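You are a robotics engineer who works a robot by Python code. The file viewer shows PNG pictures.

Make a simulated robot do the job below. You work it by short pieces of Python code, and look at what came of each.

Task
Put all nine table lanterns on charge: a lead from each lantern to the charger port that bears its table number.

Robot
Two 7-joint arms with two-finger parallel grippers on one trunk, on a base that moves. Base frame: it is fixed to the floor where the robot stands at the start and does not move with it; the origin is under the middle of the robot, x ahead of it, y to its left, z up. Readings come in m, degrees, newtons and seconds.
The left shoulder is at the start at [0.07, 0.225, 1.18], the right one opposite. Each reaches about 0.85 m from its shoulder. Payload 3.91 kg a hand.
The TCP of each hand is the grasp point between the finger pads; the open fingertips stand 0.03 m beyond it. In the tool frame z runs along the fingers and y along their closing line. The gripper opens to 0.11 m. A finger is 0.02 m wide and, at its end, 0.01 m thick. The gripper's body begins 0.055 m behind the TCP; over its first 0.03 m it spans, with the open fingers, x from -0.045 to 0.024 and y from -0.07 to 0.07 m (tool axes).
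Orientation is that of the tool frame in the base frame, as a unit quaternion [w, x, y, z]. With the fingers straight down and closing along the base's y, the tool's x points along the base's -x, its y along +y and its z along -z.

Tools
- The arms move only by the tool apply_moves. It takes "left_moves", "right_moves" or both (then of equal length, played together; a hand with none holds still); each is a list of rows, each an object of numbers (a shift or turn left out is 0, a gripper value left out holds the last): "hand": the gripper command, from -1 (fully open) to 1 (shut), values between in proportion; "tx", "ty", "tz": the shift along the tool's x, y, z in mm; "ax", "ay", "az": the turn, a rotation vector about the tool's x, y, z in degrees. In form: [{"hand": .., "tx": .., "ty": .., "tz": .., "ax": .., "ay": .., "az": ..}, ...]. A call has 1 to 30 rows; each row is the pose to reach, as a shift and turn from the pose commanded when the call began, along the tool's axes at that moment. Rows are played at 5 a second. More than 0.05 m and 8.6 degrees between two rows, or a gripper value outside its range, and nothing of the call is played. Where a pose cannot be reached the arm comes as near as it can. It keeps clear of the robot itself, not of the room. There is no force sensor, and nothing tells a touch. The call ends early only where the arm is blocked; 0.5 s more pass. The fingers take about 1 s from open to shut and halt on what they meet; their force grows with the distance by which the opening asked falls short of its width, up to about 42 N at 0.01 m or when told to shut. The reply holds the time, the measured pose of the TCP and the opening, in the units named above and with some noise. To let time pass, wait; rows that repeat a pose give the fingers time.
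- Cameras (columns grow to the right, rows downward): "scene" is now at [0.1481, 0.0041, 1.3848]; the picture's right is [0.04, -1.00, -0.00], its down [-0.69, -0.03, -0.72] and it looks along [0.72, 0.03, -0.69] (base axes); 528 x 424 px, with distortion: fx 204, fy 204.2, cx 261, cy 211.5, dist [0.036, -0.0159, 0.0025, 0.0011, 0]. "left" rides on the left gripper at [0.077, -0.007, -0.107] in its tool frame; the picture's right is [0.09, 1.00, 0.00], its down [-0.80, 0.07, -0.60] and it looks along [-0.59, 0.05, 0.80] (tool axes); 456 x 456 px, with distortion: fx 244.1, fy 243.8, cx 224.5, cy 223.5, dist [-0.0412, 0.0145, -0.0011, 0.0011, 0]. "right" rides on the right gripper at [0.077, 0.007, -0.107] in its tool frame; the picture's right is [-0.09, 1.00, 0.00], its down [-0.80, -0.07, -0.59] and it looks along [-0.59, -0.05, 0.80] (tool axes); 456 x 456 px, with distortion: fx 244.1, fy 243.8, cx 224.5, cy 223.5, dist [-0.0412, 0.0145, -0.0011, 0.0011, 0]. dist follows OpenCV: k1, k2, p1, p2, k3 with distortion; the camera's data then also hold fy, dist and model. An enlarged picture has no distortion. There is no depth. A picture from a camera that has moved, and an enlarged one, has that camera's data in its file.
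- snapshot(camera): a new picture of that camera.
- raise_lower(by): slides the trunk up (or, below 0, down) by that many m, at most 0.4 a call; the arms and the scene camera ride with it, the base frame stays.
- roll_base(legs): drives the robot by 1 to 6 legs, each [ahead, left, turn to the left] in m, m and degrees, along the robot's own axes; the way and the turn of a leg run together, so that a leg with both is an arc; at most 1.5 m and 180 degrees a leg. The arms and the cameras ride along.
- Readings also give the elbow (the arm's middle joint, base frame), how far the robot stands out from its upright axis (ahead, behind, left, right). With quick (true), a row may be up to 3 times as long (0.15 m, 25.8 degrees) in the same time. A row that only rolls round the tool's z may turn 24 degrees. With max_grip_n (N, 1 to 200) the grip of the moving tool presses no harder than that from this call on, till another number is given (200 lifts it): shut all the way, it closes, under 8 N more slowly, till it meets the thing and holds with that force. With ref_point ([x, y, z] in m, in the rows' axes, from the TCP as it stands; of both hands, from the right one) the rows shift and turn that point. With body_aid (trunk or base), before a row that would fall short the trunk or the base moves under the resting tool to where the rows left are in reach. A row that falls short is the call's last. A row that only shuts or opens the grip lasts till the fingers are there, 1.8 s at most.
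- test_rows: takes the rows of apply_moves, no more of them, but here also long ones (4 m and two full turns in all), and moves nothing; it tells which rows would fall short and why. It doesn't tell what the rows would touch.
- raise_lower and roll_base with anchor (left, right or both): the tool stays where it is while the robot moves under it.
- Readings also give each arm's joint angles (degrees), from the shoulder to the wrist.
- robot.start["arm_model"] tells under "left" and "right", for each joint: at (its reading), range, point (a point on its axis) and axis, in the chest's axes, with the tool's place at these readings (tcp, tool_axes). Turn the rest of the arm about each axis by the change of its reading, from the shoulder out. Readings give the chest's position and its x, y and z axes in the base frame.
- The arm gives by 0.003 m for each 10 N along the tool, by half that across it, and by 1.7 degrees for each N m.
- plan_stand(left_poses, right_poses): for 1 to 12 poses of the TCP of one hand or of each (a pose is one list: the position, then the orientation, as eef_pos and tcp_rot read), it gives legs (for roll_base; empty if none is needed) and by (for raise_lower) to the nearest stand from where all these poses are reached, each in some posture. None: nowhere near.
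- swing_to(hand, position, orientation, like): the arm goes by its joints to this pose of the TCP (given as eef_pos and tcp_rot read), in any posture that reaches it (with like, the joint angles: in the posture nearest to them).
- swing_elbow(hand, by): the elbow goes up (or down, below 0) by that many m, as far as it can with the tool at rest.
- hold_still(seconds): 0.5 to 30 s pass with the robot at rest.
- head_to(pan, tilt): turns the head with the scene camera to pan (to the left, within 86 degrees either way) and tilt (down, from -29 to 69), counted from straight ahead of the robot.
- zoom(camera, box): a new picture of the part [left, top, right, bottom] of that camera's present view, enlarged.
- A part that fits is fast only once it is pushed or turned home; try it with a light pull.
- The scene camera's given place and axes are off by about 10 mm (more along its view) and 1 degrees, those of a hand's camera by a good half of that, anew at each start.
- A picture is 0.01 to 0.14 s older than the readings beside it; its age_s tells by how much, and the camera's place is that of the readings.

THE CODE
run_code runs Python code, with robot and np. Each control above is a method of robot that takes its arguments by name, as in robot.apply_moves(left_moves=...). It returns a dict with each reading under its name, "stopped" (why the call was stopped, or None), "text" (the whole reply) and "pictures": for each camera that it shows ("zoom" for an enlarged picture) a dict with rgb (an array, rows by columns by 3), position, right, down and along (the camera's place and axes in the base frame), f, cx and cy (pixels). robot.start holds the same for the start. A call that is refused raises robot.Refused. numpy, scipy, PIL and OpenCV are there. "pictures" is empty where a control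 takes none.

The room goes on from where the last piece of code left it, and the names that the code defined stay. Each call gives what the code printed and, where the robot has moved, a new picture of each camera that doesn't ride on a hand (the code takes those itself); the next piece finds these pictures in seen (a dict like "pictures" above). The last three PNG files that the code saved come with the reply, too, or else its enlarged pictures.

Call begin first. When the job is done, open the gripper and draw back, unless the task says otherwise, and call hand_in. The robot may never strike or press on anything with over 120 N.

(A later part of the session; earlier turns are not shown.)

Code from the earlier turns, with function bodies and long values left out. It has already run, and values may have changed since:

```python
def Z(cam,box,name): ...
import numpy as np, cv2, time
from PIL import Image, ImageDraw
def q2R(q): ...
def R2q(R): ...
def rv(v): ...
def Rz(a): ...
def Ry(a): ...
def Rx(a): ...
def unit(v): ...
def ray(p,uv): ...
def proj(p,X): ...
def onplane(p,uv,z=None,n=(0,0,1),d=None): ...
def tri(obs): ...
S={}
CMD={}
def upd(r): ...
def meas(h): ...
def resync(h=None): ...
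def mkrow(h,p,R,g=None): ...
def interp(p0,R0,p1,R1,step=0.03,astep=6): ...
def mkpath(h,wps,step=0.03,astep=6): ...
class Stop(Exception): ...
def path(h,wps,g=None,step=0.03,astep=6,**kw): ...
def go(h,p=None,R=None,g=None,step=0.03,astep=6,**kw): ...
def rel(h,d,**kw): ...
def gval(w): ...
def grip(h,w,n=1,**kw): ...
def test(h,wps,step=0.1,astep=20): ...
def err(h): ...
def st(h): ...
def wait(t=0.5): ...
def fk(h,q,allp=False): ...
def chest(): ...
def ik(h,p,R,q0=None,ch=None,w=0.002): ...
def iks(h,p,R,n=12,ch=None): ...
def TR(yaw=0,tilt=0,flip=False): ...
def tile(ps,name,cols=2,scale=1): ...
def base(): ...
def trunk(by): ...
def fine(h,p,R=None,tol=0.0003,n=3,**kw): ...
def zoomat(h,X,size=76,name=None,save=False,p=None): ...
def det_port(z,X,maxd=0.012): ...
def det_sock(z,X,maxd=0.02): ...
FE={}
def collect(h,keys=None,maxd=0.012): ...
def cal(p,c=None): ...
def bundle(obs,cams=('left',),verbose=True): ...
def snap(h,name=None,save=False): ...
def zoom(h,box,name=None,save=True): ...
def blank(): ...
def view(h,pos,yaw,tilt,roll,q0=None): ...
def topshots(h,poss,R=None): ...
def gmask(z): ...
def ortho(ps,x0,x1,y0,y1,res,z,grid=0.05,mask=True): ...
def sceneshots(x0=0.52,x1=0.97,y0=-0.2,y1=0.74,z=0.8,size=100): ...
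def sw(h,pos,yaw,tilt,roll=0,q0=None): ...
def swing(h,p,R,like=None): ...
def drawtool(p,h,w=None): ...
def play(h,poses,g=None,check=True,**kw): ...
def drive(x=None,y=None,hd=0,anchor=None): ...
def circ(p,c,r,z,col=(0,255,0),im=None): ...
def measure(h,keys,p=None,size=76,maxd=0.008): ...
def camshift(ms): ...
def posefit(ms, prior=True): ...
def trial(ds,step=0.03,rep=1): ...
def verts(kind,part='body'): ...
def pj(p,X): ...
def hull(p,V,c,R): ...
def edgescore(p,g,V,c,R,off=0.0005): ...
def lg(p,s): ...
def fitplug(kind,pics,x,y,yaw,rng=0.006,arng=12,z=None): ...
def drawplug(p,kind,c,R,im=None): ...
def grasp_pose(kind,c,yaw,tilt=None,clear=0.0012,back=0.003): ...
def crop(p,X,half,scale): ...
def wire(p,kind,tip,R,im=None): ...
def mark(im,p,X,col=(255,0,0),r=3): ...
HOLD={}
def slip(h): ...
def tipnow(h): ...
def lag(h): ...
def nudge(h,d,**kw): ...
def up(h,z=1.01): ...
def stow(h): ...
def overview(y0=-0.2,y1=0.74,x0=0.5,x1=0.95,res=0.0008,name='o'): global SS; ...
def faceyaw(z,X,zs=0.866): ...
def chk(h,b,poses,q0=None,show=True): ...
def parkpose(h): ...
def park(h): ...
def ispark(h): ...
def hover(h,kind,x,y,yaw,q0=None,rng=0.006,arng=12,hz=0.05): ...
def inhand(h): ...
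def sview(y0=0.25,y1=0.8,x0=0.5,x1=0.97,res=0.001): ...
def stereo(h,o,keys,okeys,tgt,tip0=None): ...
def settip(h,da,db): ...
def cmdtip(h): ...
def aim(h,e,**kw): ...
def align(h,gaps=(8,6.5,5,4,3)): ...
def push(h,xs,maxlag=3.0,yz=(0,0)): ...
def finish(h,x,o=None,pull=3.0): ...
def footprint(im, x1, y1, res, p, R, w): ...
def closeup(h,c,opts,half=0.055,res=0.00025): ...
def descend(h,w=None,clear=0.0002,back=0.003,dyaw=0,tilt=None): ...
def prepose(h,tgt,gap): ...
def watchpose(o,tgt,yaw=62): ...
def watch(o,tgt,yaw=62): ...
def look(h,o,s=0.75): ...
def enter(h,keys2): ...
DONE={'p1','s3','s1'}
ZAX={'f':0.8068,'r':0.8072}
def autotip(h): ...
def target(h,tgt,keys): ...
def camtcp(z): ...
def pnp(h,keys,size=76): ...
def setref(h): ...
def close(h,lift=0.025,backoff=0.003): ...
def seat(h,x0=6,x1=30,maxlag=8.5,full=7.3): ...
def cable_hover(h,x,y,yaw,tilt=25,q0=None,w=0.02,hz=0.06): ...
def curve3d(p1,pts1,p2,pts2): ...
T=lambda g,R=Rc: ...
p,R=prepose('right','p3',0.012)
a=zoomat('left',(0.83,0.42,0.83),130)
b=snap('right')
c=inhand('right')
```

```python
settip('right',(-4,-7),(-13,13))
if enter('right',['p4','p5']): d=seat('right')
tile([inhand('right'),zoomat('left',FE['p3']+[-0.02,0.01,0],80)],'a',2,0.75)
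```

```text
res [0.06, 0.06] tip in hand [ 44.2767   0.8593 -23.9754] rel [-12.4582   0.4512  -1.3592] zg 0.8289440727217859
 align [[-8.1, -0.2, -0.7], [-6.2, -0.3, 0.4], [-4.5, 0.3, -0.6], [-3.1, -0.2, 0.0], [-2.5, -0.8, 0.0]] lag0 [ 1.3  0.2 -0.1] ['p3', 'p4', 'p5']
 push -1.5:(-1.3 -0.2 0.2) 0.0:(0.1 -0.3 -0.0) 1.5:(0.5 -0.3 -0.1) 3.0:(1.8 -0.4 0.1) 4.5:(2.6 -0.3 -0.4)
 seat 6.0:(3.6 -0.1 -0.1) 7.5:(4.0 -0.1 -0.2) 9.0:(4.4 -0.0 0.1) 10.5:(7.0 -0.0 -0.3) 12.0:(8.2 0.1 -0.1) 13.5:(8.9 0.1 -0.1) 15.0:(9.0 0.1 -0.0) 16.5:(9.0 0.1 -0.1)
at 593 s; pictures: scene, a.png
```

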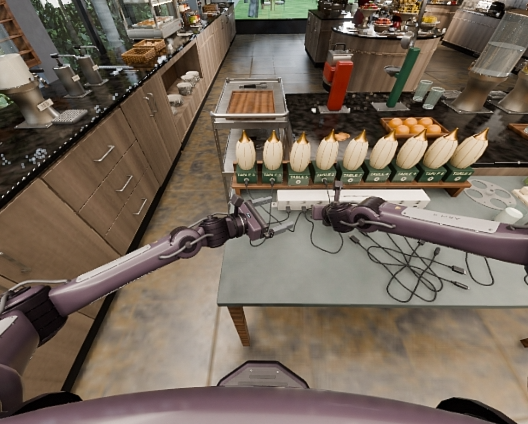

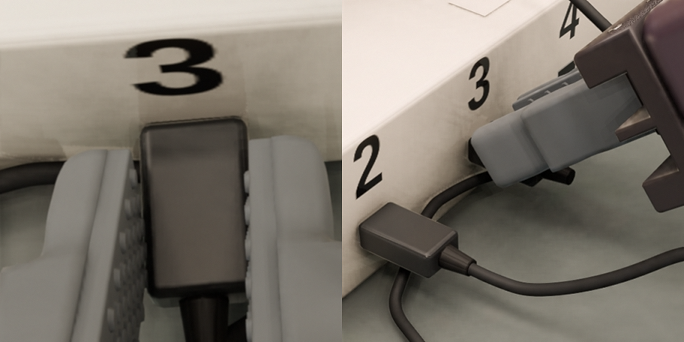

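```python
finish('right',d,'left');DONE.add('p3')
rel('right',(-0.03,0,0.04));a=zoomat('left',(0.83,0.42,0.83),130);Image.fromarray(a['rgb']).save('b.png')
stow('left');stow('right');print(drive(0.2,0.25))
overview(y0=-0.2,y1=0.76,x1=0.95,x0=0.5,res=0.0007)
```

```text
push 11.0:(9.1 0.1 -0.3) 8.0:(8.8 0.2 0.0) 6.0:(9.0 0.2 -0.1)
 push 9.0:(8.9 0.2 -0.1) 12.5:(8.9 0.2 -0.2) 9.7:(9.0 0.2 -0.3)
[ 0.2055  0.2479 -0.6   ]
at 611 s; pictures: scene, a.png, b.png, o.png
```

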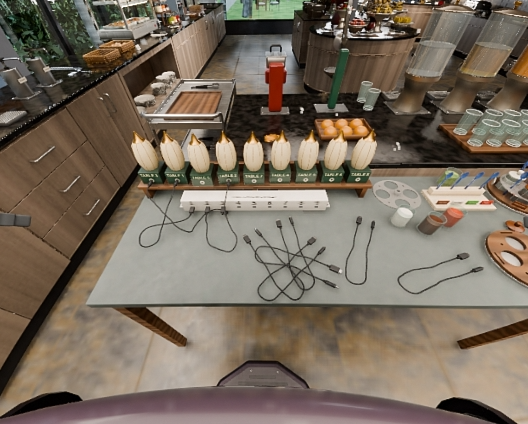

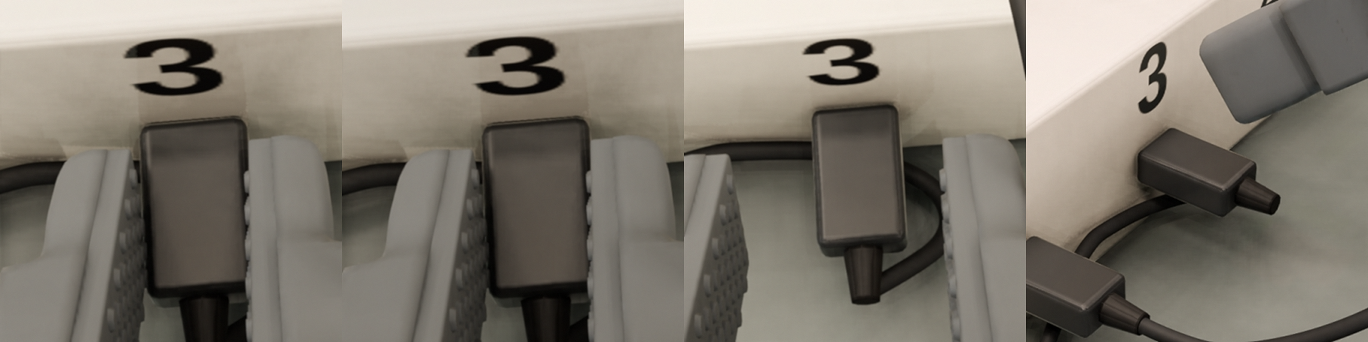

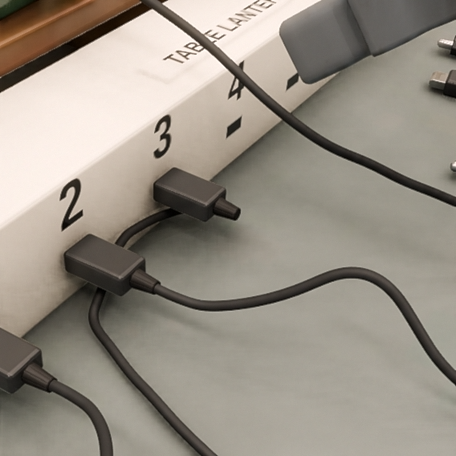

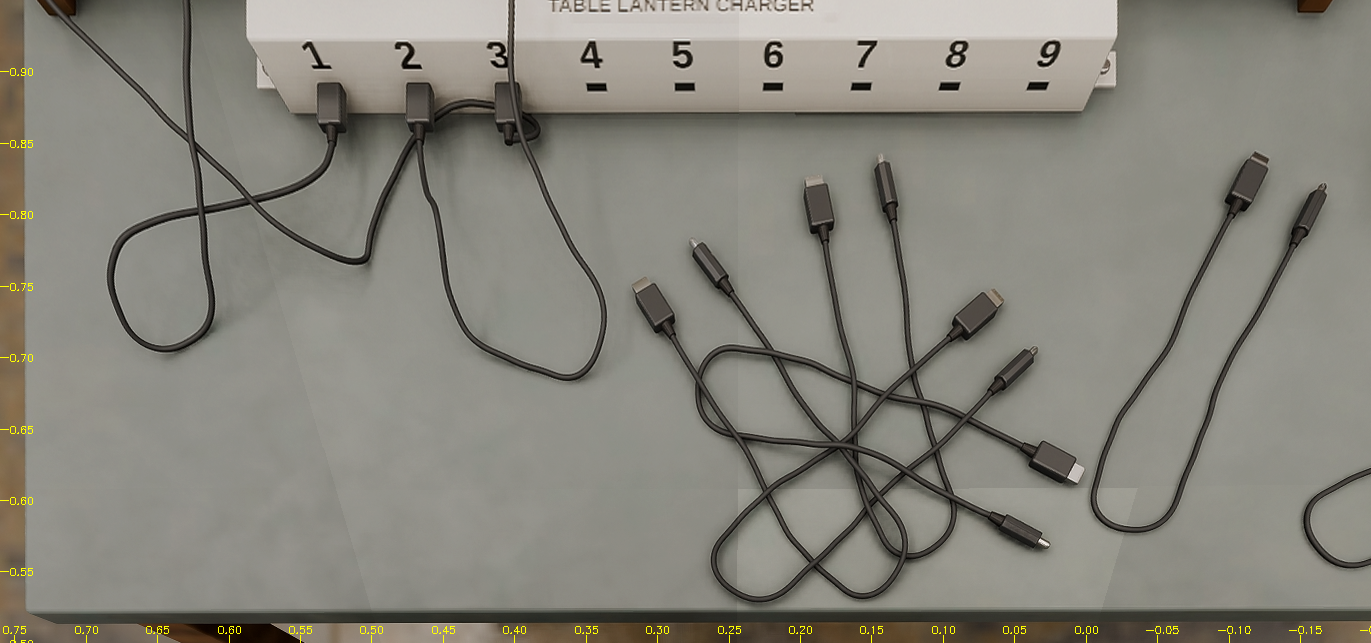

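```python
for b in ((0.05,0.2,0),):
    chk('left',b,[((0.53,0.24,1.0),TR(35,20,True)),((0.53,0.24,0.833),TR(35,20,True)),((0.6,0.6,0.84),TR(0,20,True))])
    chk('right',b,[((0.582,0.11,1.0),TR(52,5,True)),((0.582,0.11,0.84),TR(52,5,True))])
print(drive(0.05,0.2))
pc,Rc=cable_hover('left',0.5375,0.247,36,20,q0=[110,40,-115,100,-65,0,0],w=0.02)
```

```text
   left (0.05, 0.2, 0) [0.53 0.24 1.  ] [ 128.    4. -123.  102.  -66.   15.   37.] mg18 elbow [0.36 0.43 1.38]
   left (0.05, 0.2, 0) [0.53 0.24 0.83] [  97.    4. -123.   91.  -68.  -10.   32.] mg16 elbow [0.42 0.43 1.23]
   left (0.05, 0.2, 0) [0.6  0.6  0.84] [ 70.  67. -85.  86. -57. -13. -75.] mg27 elbow [0.25 0.69 1.16]
   right (0.05, 0.2, 0) [0.58 0.11 1.  ] [ 119.   21. -122.   90.  -64.   26.  -73.] mg20 elbow [ 0.37 -0.12  1.34]
   right (0.05, 0.2, 0) [0.58 0.11 0.84] [  93.   22. -114.   81.  -63.    5.  -81.] mg21 elbow [ 0.4  -0.12  1.21]
[0.0449 0.2008 0.7   ]
[114.5, 0.4, -130.1, 97.3, -60.8, 4.4, 38.6]
at 621 s; pictures: scene, a.png
```

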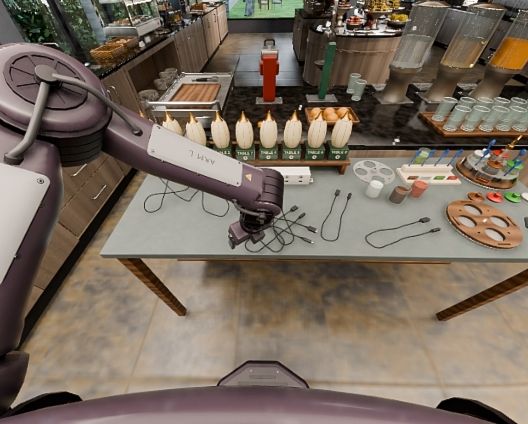

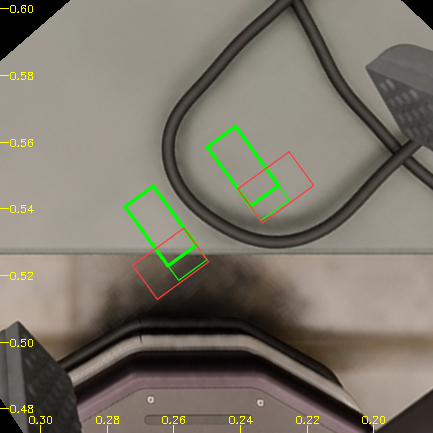

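```python
RL=TR(40,8,True)
def cg(x,y,R,z=0.8016):
    # TCP that puts the middle of the fingertip over (x,y) with its lowest corner at z
    p=np.array([x,y,0])-R[:,2]*0.03;p[2]=z-(R[:,2]*0.03)[2]+abs(R[2,0])*0.01;return p
go('left',cg(0.5405,0.2535,RL)+[0,0,0.02],RL,g=gval(0.02));go('left',cg(0.5405,0.2535,RL),step=0.007);a=inhand('left')
print(grip('left',0,max_grip_n=20))
path('left',[(cg(0.538,0.26,RL,0.805),None),(cg(0.53,0.30,TR(25,8,True),0.806),TR(25,8,True))],step=0.005,astep=3)
RP=TR(52,3,True)
sw('right',(0.58,0.09,1.0),52,3,q0=[119,21,-122,90,-64,26,-73]);go('right',(0.582,0.105,0.92),RP,g=gval(0.1))
z=zoom('right',[60,0,400,275],save=False);o=ortho([z],0.52,0.74,0.0,0.26,0.0005,0.807,grid=0.02)
tile([a,o],'a',2)
```

```text
0.0022
at 634 s; pictures: scene, a.png
```

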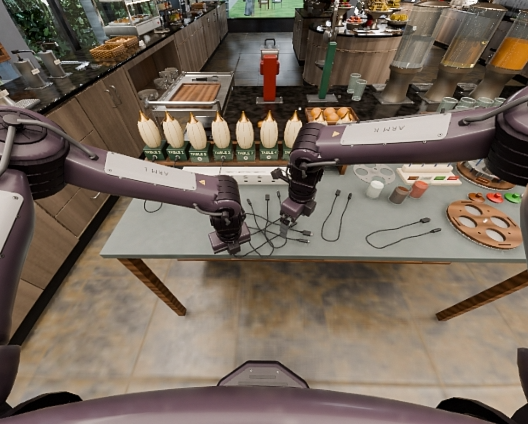

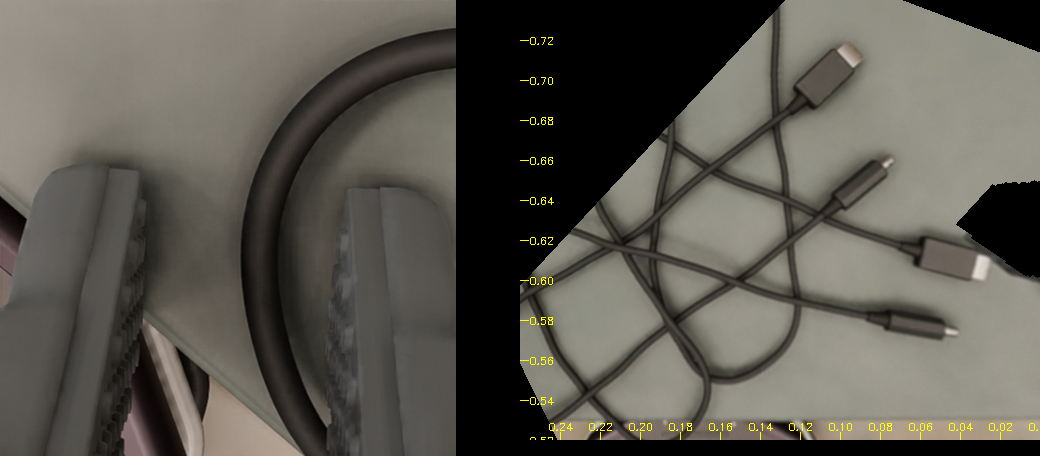

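```python
RP=TR(36,1,True)
go('right',cg(0.572,0.1445,RP,0.83),RP,g=gval(0.047))
a=zoom('right',[120,110,330,280],save=False)
for z in (0.815,0.811,0.809,0.8075):
    go('right',cg(0.572,0.1445,RP,z));print(z,err('right')[0])
b=zoom('right',[120,110,330,280],save=False)
RL=TR(5,8,True)
go('left',cg(0.545,0.36,RL,0.807),RL,step=0.005,astep=3)
c=zoom('right',[0,0,456,456],save=False)
tile([a,b,c],'a',3)
```

```text
0.815 [-0.4 -0.4 -0.5]
0.811 [ 0.2  0.7 -1.2]
0.809 [-0.6 -0.1  0.3]
0.8075 [-0.3  0.1 -0.1]
at 641 s; pictures: scene, a.png
```

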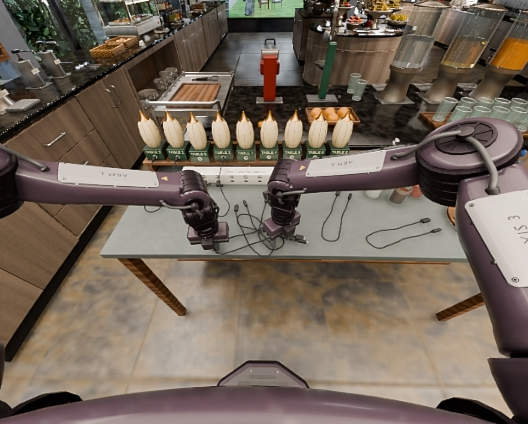

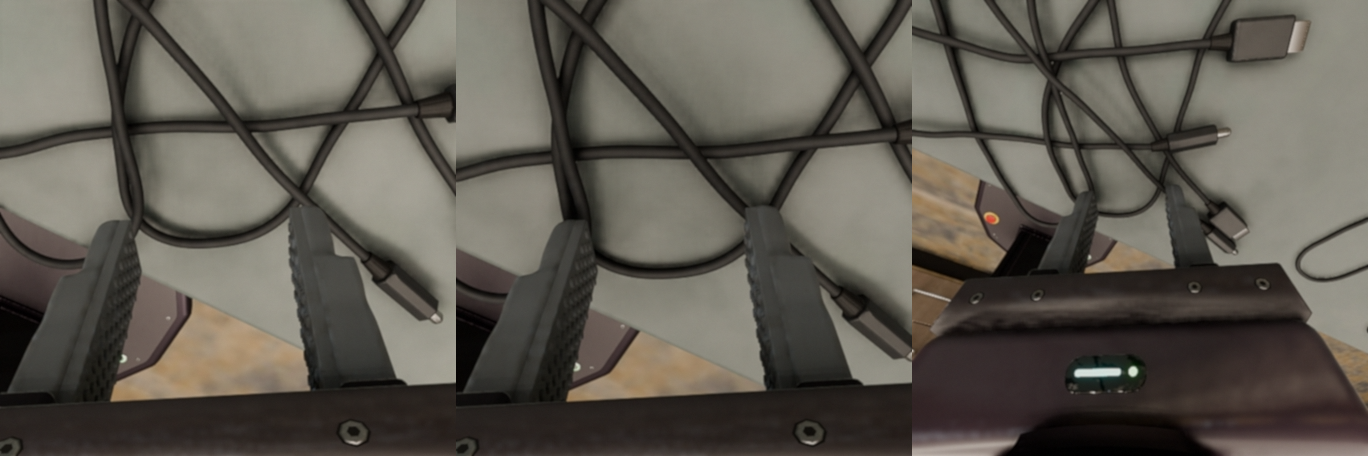

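```python
ims=[]
for x,y in ((0.555,0.39),(0.565,0.42),(0.575,0.45)):
    go('left',cg(x,y,RL,0.807),RL,step=0.004)
    ims.append(zoom('right',[0,0,380,300],save=False))
tile(ims,'a',3);print(S['left_opening'],err('left')[0],err('right')[0])
```

```text
0.0029 [ 0.7 -0.   1.4] [-1.2  1.2 -0.9]
at 647 s; pictures: scene, a.png
```

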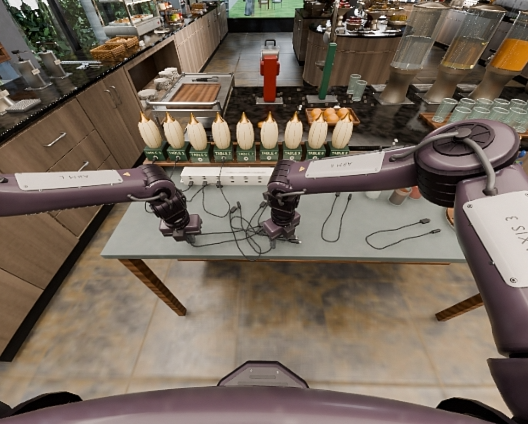

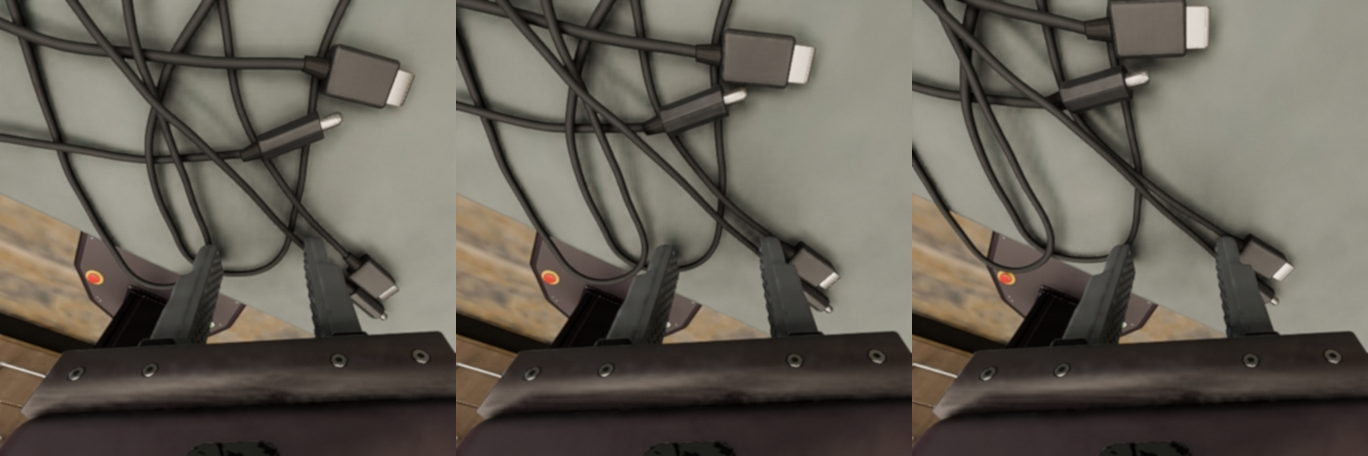

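```python
rel('right',(0,0,0.06),step=0.015);go('right',(0.60,0.17,0.96),TR(40,25,True),g=-1)
TS=[zoom('right',b,save=False) for b in ([0,0,260,260],[100,0,360,270],[196,0,456,260])]
go('right',(0.55,0.13,0.98),TR(50,25,True))
TS+=[zoom('right',b,save=False) for b in ([0,0,260,260],[100,0,360,270],[196,0,456,260])]
go('right',(0.55,-0.1,1.0),TR(30,25,True))
A=sview(0.0,0.5,0.48,0.9,0.0006)
Image.fromarray(A).save('o.png')
```

```text
at 654 s; pictures: scene, o.png
```

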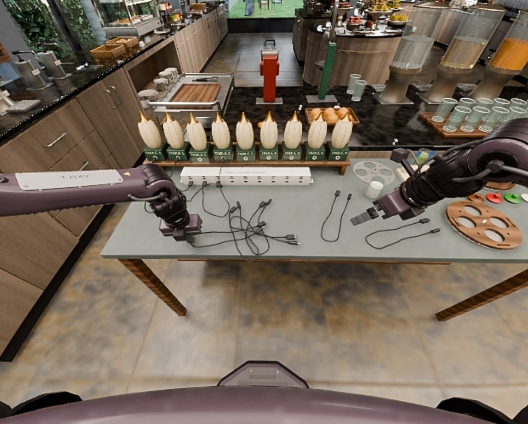

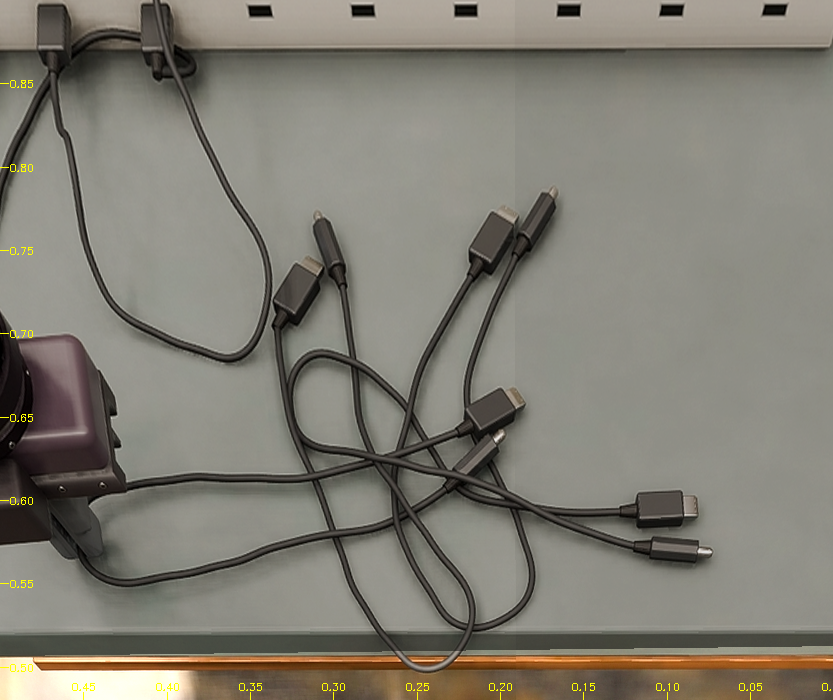

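```python
RP=TR(84,8,True)
go('right',(0.58,0.12,0.95),RP);go('right',cg(0.591,0.16,RP,0.85),RP,g=gval(0.08))
z=zoom('right',[80,20,370,280],save=False);o=ortho([z],0.54,0.68,0.09,0.26,0.0003,0.807,grid=0.02,mask=False)
tile([footprint(o,0.68,0.26,0.0003,cg(0.591,0.16,RP),RP,0.022)],'a',1)
```

```text
at 658 s; pictures: scene, a.png
```

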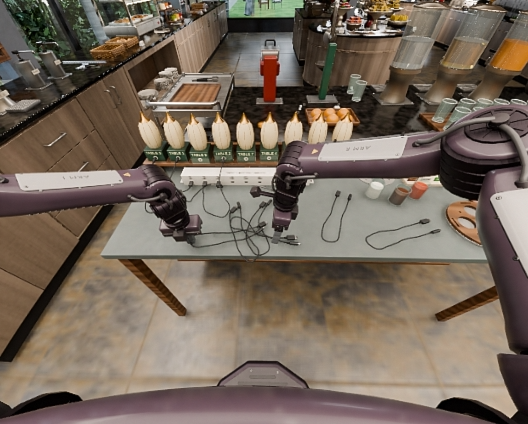

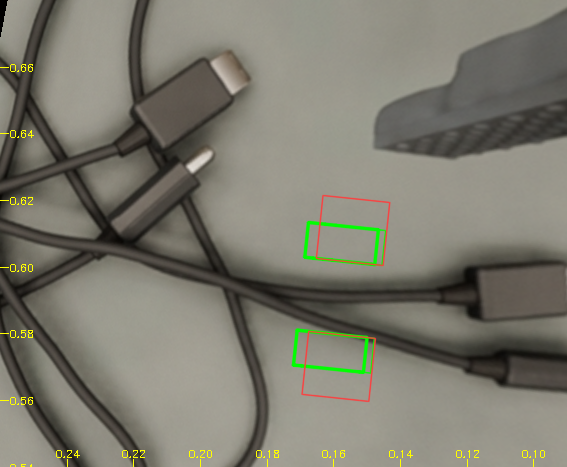

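```python
RP=TR(80,8,True)
go('right',cg(0.587,0.163,RP,0.82),RP,g=gval(0.024));go('right',cg(0.587,0.163,RP),step=0.007)
print(grip('right',0,max_grip_n=25));rel('right',(0,0,0.002))
ims=[zoom('right',[60,0,400,280],save=False)]
for x,y in ((0.58,0.48),(0.585,0.51)):
    go('left',cg(x,y,RL,0.807),RL,step=0.004)
    ims.append(zoom('right',[60,0,400,280],save=False))
tile(ims,'a',3);print(S['left_opening'],S['right_opening'],err('left')[0],err('right')[0])
Image.fromarray(sview(0.1,0.55,0.48,0.85,0.0007)).save('o.png')
```

```text
0.0035
0.0031 0.0035 [-0.1  0.6 -0.5] [-0.8 -0.9 -0.6]
at 667 s; pictures: scene, a.png, o.png
```

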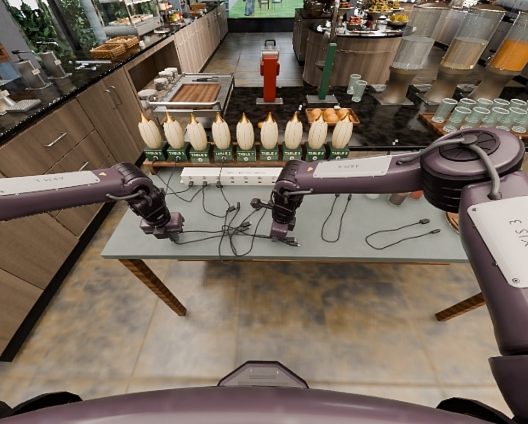

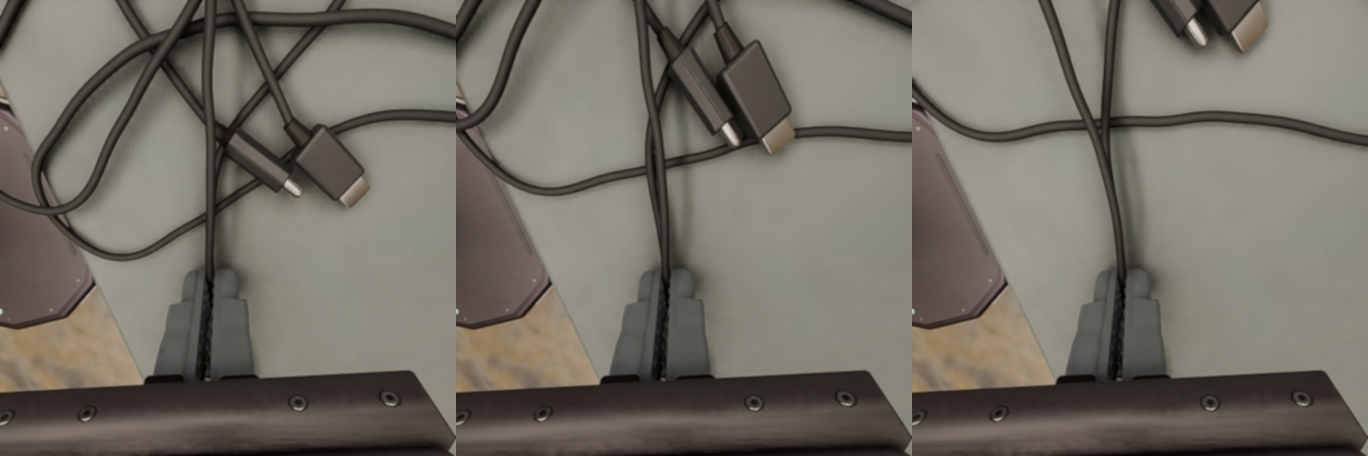

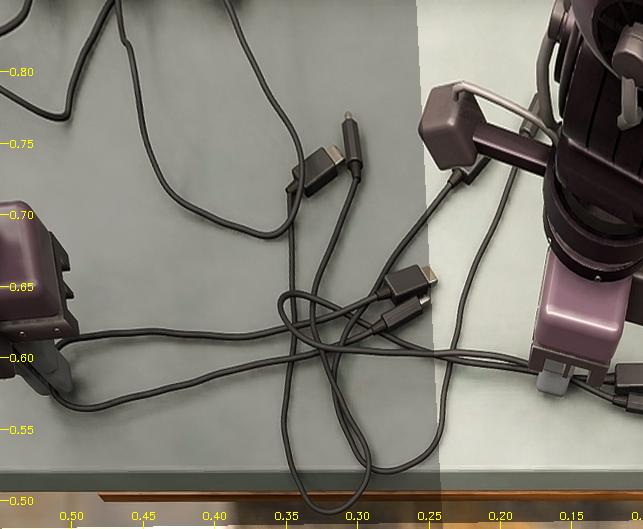

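```python
ims=[]
for x,y in ((0.59,0.55),(0.595,0.59),(0.60,0.63)):
    go('left',cg(x,y,RL,0.807),RL,step=0.004)
    ims.append(sview(0.22,0.52,0.48,0.80,0.0007))
tile(ims,'a',3);print(S['left_opening'],S['right_opening'],err('left')[0],err('right')[0])
```

```text
0.0028 0.0035 [ 1.7  1.2 -1.6] [-1.2 -1.3 -0.3]
at 676 s; pictures: scene, a.png
```

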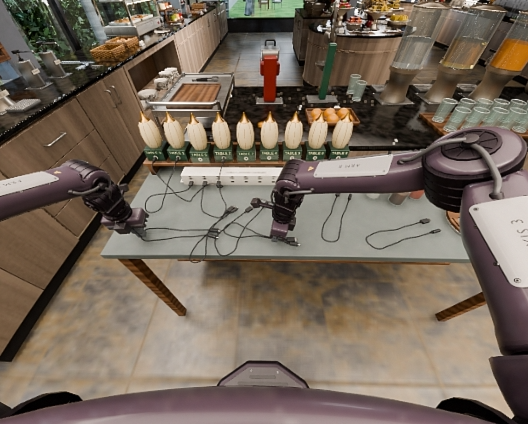

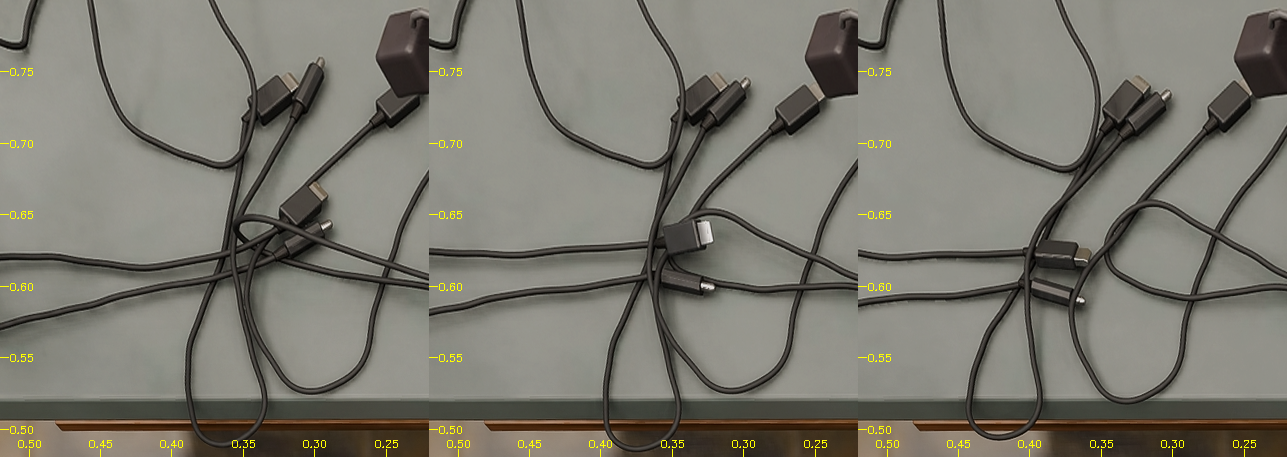

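```python
go('right',cg(0.615,0.10,RP,0.804),RP,step=0.005)
grip('right',0.024,max_grip_n=200);rel('right',(0,0,0.05),step=0.015)
RP=TR(20,12,True)
go('right',(0.575,0.25,0.92),TR(45,12,True),g=gval(0.09));go('right',(0.555,0.395,0.89),RP)
z=zoom('right',[80,0,370,280],'A1',save=False);o=ortho([z],0.52,0.68,0.33,0.48,0.0003,0.807,grid=0.02,mask=False)
tile([z,o],'a',2);st('right')
```

```text
Traceback (most recent call last):
  File "code103", line 5, in <module>
    go('right',(0.575,0.25,0.92),TR(45,12,True),g=gval(0.09));go('right',(0.555,0.395,0.89),RP)
                                                              ~~^^^^^^^^^^^^^^^^^^^^^^^^^^^^^^^
Stop: TEST right hand would fall short: row 5 (row 5: the arm would meet the robot's body; short by 0.015 m and 3.0 degrees; no clear posture reaches the last pose from here; it does with the base 0.1 m ahead and 0.0 to the left; it does with the tool turned by [14.0, 5.0, 3.0] degrees about the base axes; with body_aid the robot looks for a place from which the rows are in reach)
at 685 s; pictures: scene
```

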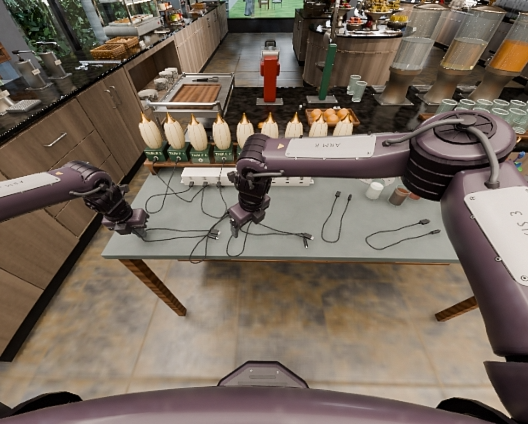

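```python
go('right',(0.55,0.10,0.94),TR(35,12,True))
print(drive(0.08,0.44,anchor='left'));st('left')
go('right',(0.555,0.39,0.89),RP)
z=zoom('right',[80,0,370,280],'A1',save=False);o=ortho([z],0.52,0.68,0.33,0.48,0.0003,0.807,grid=0.02,mask=False)
tile([z,o],'a',2);st('right')
```

```text
[ 0.0815  0.4393 -0.3   ]
left pos [0.5954, 0.6305, 0.8379] open 0.0028 q [92.5, 39.8, -113.6, 95.6, -63.8, -7.1, -29.6] elbow [0.3981, 0.8385, 1.2092] err [0. 0. 0.] [0. 0. 0.] t 692.8
right pos [0.5546, 0.3886, 0.8906] open 0.0896 q [98.5, 23.8, -110.9, 104.1, -65.0, -7.2, -30.9] elbow [0.4305, 0.1086, 1.2404] err [-0.4 -1.4  0.6] [-0.1  -0.02 -0.33] t 693.9
at 694 s; pictures: scene, a.png
```

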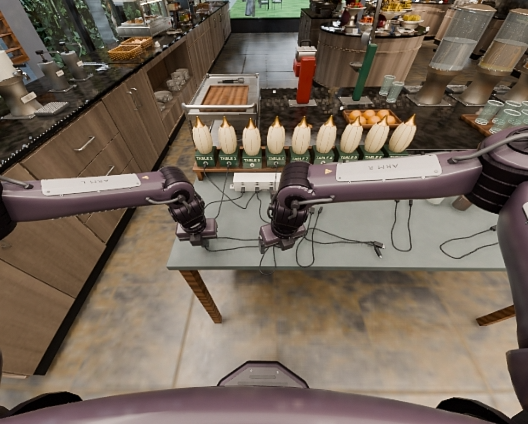

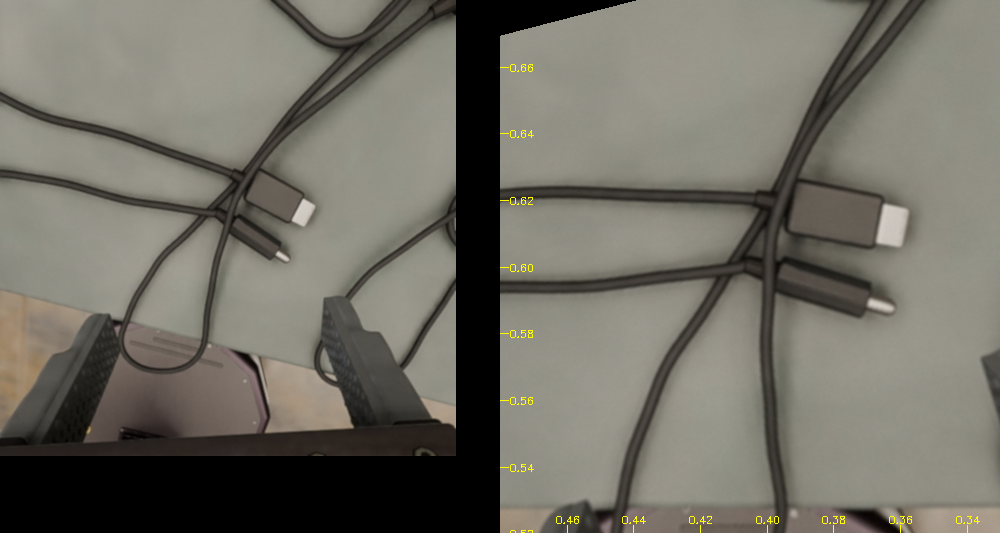

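```python
RP=TR(-8,8,True)
go('right',cg(0.566,0.416,RP,0.83),RP,g=gval(0.046));go('right',cg(0.566,0.416,RP),step=0.008)
print(grip('right',0,max_grip_n=25));go('right',cg(0.566,0.405,RP,0.808),step=0.004)
ims=[zoom('right',[60,0,400,280],save=False)]
RL=CMD['left'][1]
go('left',cg(0.60,0.665,RL,0.812),step=0.004);ims.append(zoom('right',[60,0,400,280],save=False))
go('left',cg(0.60,0.69,RL,0.812),step=0.004);go('right',cg(0.575,0.375,RP,0.808),step=0.004);ims.append(zoom('right',[0,0,400,280],save=False))
tile(ims,'a',3)
```

```text
0.0033
at 706 s; pictures: scene, a.png
```

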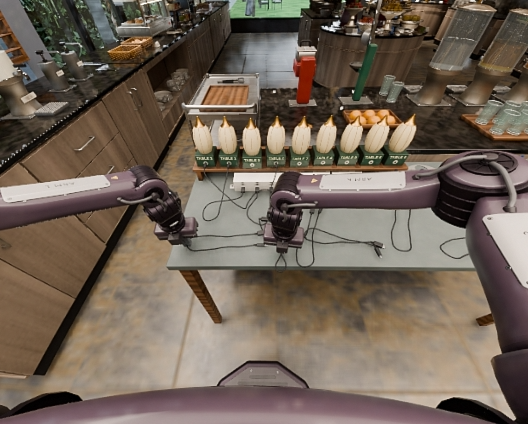

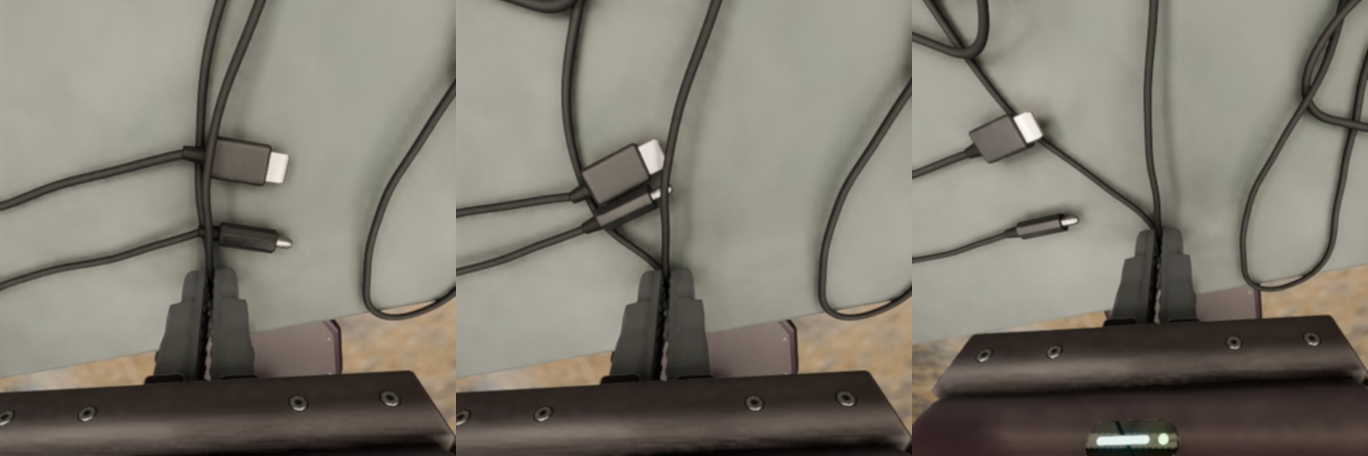

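```python
go('left',cg(0.59,0.708,RL,0.806),step=0.004);go('right',cg(0.575,0.365,RP,0.806),step=0.004)
grip('left',0.024,max_grip_n=200);rel('left',(0,0,0.06),step=0.015);stow('left')
grip('right',0.04,max_grip_n=200);rel('right',(0,0,0.06),step=0.015);stow('right')
print(drive(0.12,0.3))
overview(y0=-0.2,y1=0.76,x1=0.92,x0=0.47,res=0.0007)
```

```text
[0.123  0.3018 0.1   ]
at 725 s; pictures: scene, o.png
```

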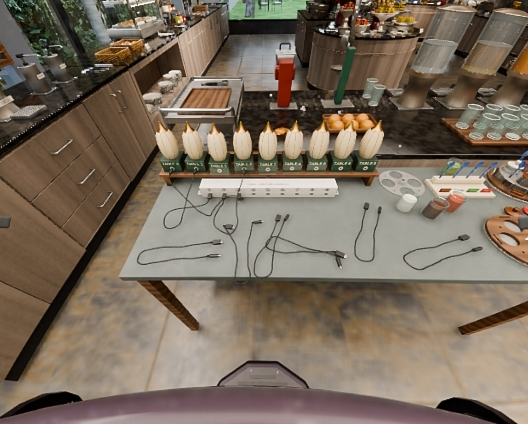

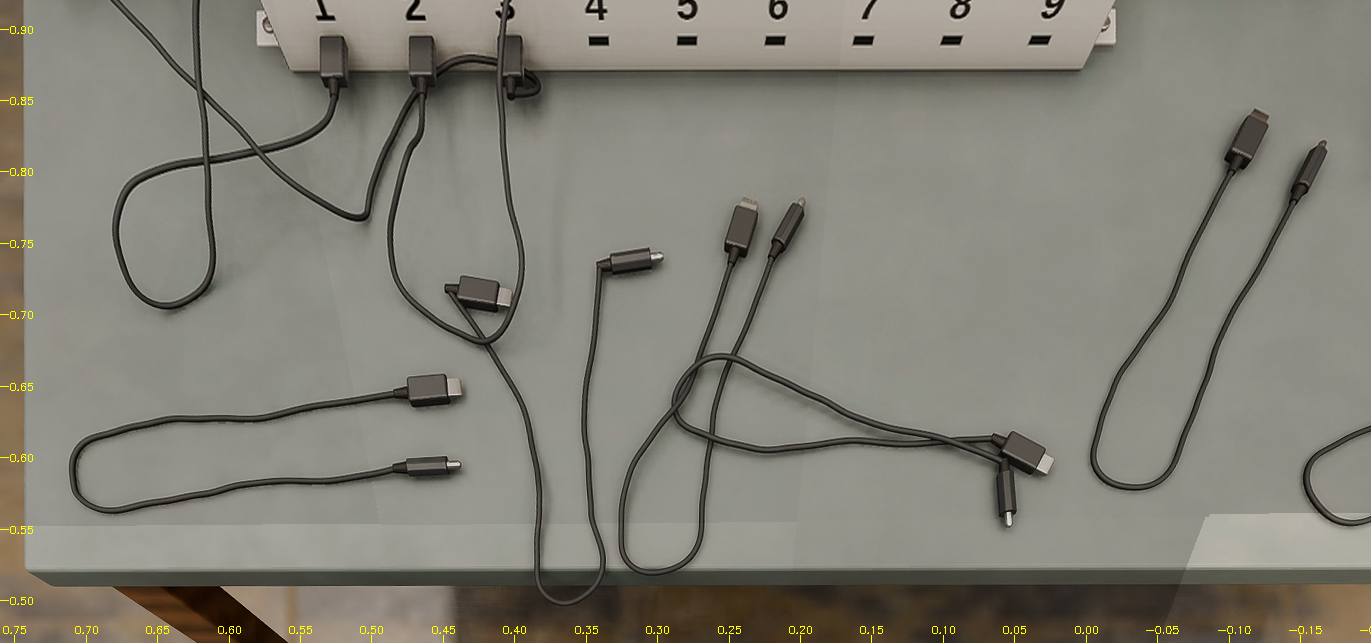

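```python
print(drive(0.18,0.03))
c,yw=hover('left','f',0.761,0.241,-12,[85,60,-100,95,-30,-20,-80],hz=0.06,arng=12)
closeup('left',c,[('f',yw,50,0.003,0.024)])
tile([HOLD['left']['ims'][0],np.array(Image.open('a.png'))],'a',2,0.75)
```

```text
[ 0.1763  0.0303 -0.2   ]
fit [0.7562 0.2417 0.8062] -17.1 0.34 q [50.3, 65.8, -73.4, 113.0, -21.4, -37.1, -89.0]
at 733 s; pictures: scene, a.png
```

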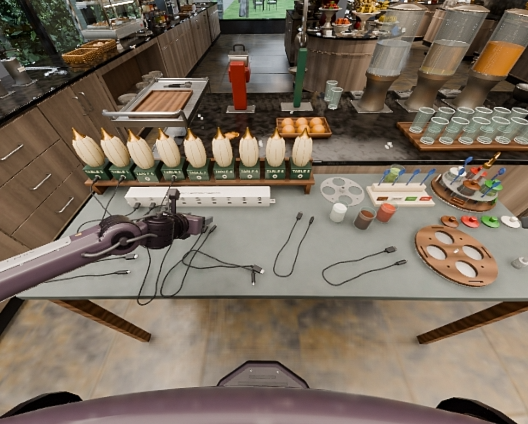

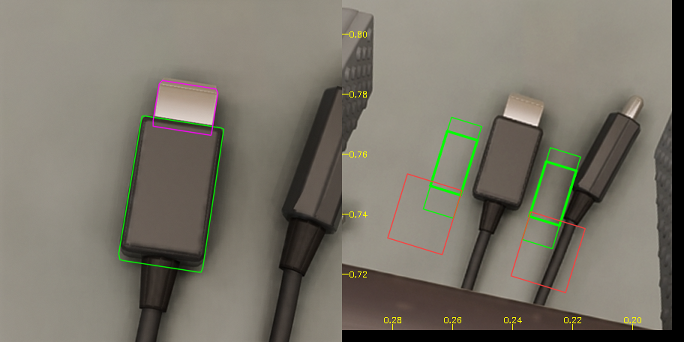

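```python
ZAX['f']=0.8056
descend('left',0.022);close('left',0.025,0);autotip('left')
Image.fromarray(HOLD['left']['ims'][-1][::2,::2]).save('b.png')
p,R=prepose('left','p6',0.012)
path('left',[(p+[-0.03,0,0.008],R),(p,R)],step=0.01,astep=4);st('left')
watch('right','p6')
stereo('left','right',['p5','p6','p7'],['p6','p7','p8'],'p6',HOLD['left']['tip'])
```

```text
down [0.7379, 0.248, 0.829] [-0.2 -0.2  0.1]
held 0.0155 0.0155 zg 0.8289
tip in hand [ 44.1   0.6 -23.3]
left pos [0.8181, 0.2188, 0.844] open 0.0155 q [50.1, 46.2, -72.6, 92.8, -18.5, -46.8, -88.6] elbow [0.4253, 0.4578, 1.0659] err [ 0.8  0.1 -1.6] [0.21 0.1  0.1 ] t 741.0
['p5', 'p6', 'p7'] [0.07 0.02 0.05] [-1.7  0.2 -0.1] [-0.03  0.01  0.06]
['p6', 'p7', 'p8'] [0.01 0.02 0.02] [-1.9  0.4  1.3] [0.02 0.   0.02]
tip [-13.309    0.7632  -1.2085]
at 746 s; pictures: scene, b.png, a.png
```

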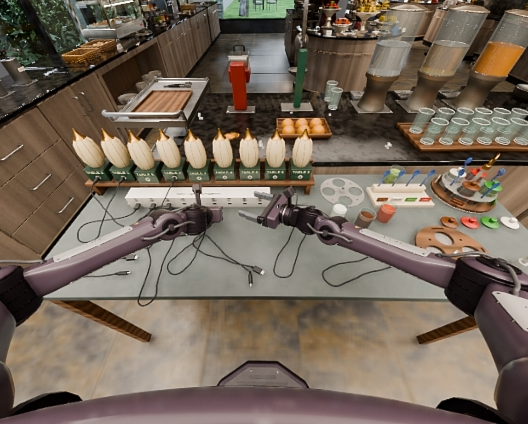

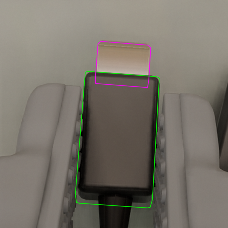

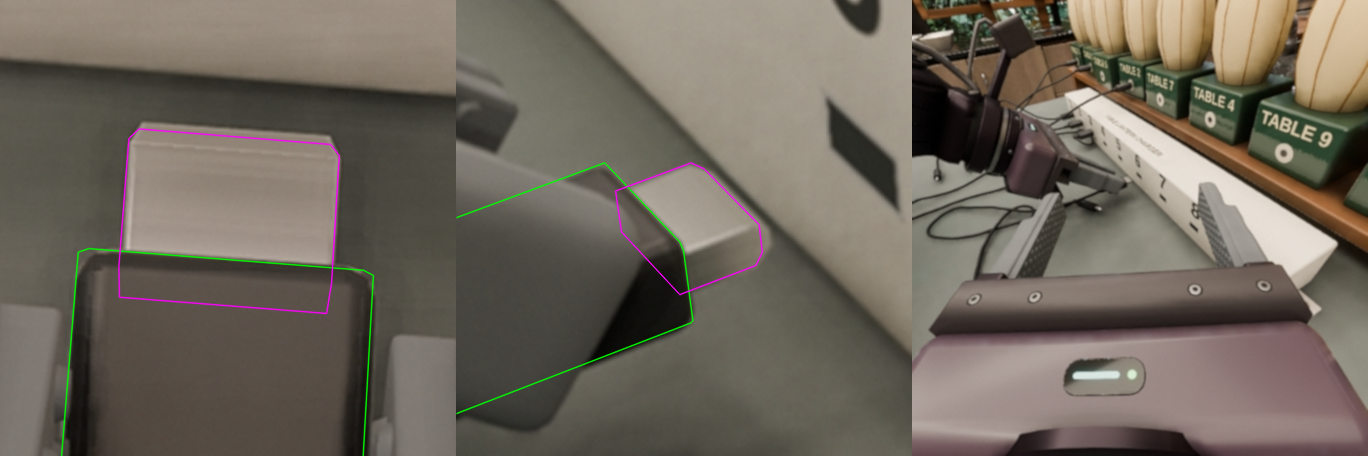

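```python
settip('left',(0,-6),(7,-2))
def plug_in(h,o,keys2,slide=0):
    H=HOLD[h]
    if not enter(h,keys2):
        print('NOT ENTERED');look(h,o) if o else tile([inhand(h)],'a',1);return False
    d=seat(h,full=7.3+slide)
    if not(7.8+slide-1.5*(slide>0)<d<10.5+slide+1):
        print('DEPTH?',d);look(h,o) if o else tile([inhand(h)],'a',1);return False
    finish(h,d,o);DONE.add(H['tgt']);return True
if plug_in('left','right',['p5','p7']): overview(y0=-0.2,y1=0.55,x1=0.92,x0=0.47,res=0.0008)
```

```text
res [0.14, 0.14] tip in hand [ 44.6919   0.6122 -23.4729] rel [-12.7173   0.7762  -1.3383] zg 0.8289440727217859
 align [[-8.1, -0.4, -0.2], [-6.9, -0.1, 0.9], [-4.6, -1.0, 1.0], [-3.7, 0.3, -0.2], [-3.7, 0.2, 0.1]] lag0 [ 1.4 -0.4  0.8] ['p5', 'p6', 'p7']
 push -1.5:(-1.5 -0.5 0.1) 0.0:(-0.4 -0.4 0.1) 1.5:(0.9 -0.4 0.1) 3.0:(1.8 -0.4 0.1) 4.5:(2.3 -0.3 0.1)
 seat 6.0:(3.3 -0.1 0.1) 7.5:(4.0 -0.0 0.1) 9.0:(4.8 -0.0 0.0) 10.5:(5.1 -0.1 0.0) 12.0:(8.1 -0.0 0.1) 13.5:(9.0 -0.0 0.0) 15.0:(9.0 0.0 0.0) 16.5:(9.0 0.0 -0.0)
 push 11.0:(9.1 -0.0 0.0) 8.0:(9.0 0.0 0.1) 6.0:(9.0 0.0 0.1)
 push 9.0:(9.0 0.0 0.1) 12.5:(9.0 0.0 -0.0) 9.7:(9.0 0.0 0.0)
at 772 s; pictures: scene, a.png, o.png
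```

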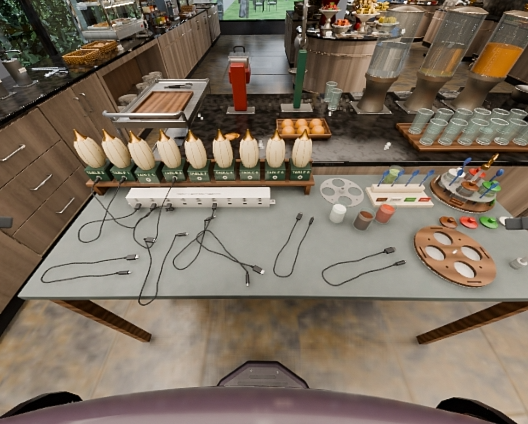

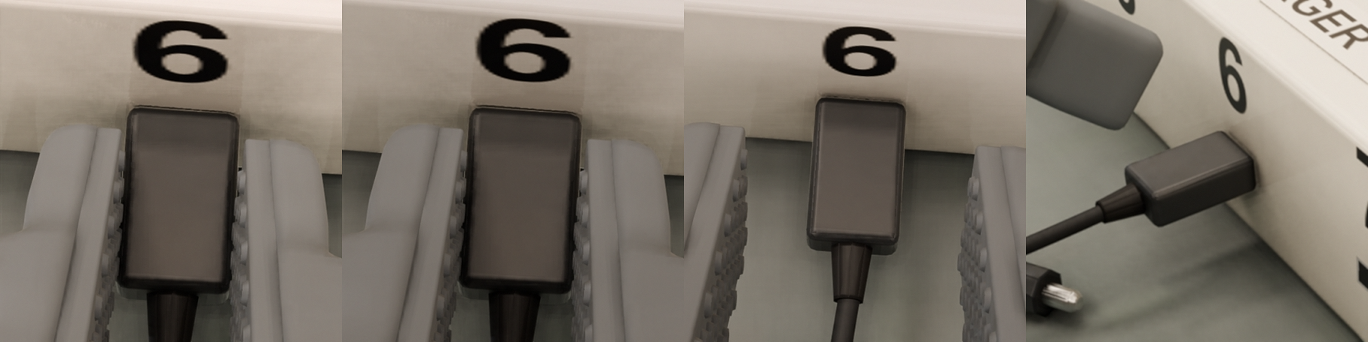

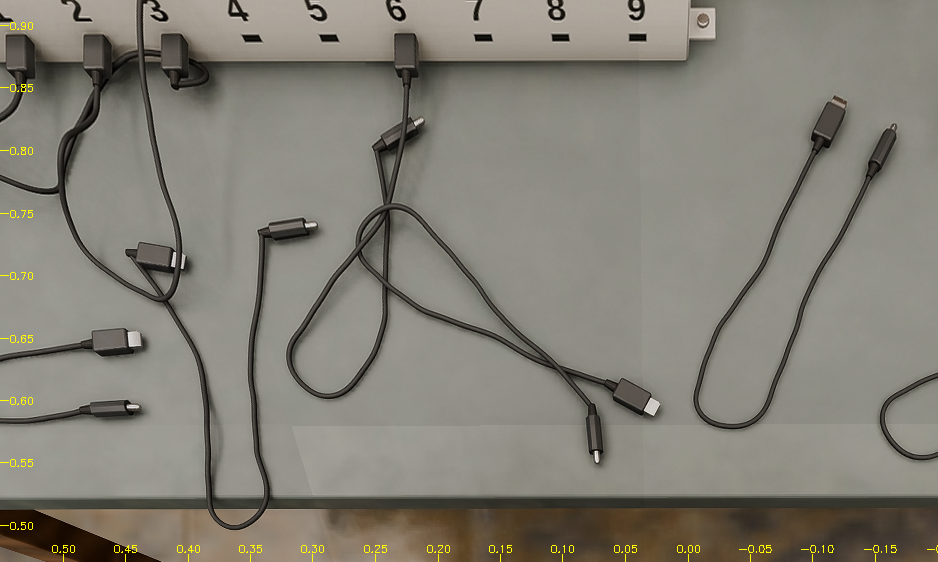

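```python
lib28='''
def cg(x,y,R,z=0.8016):
    p=np.array([x,y,0])-R[:,2]*0.03;p[2]=z-(R[:,2]*0.03)[2]+abs(R[2,0])*0.01;return p
def chover(h,x,y,yaw,tilt=8,w=0.02,q0=None,half=0.06):
    R=TR(yaw,tilt,True);p=cg(x,y,R)
    if CMD[h][0][2]>=0.995:
        hi=p.copy();hi[2]=1.0
        q,e,mg=ik(h,hi,R,q0 or [110,35,-110,100,-60,5,-40])
        if e>0.002: raise Stop('no ik')
        swing(h,hi,R,q)
    go(h,p+[0,0,0.06],R,g=gval(0.09))
    z=zoomat(h,(x,y,0.806),220);res=half/170
    o=ortho([z],x-half,x+half,y-half,y+half,res,0.805,grid=0.02,mask=False)
    tile([footprint(o,x+half,y+half,res,p,R,w)],'a',1);return R
def cgrab(h,x,y,R,w=0.02):
    go(h,cg(x,y,R,0.825),R,g=gval(w));go(h,cg(x,y,R),step=0.008);o=grip(h,0,max_grip_n=20);print('pinch',o);return o
def crelease(h,w=0.024):
    grip(h,w,max_grip_n=200);rel(h,(0,0,0.06),step=0.015)
'''
open('lib28.py','w').write(lib28); exec(lib28)
Rc=chover('left',0.652,0.246,-10)
```

```text
at 777 s; pictures: scene, a.png
```

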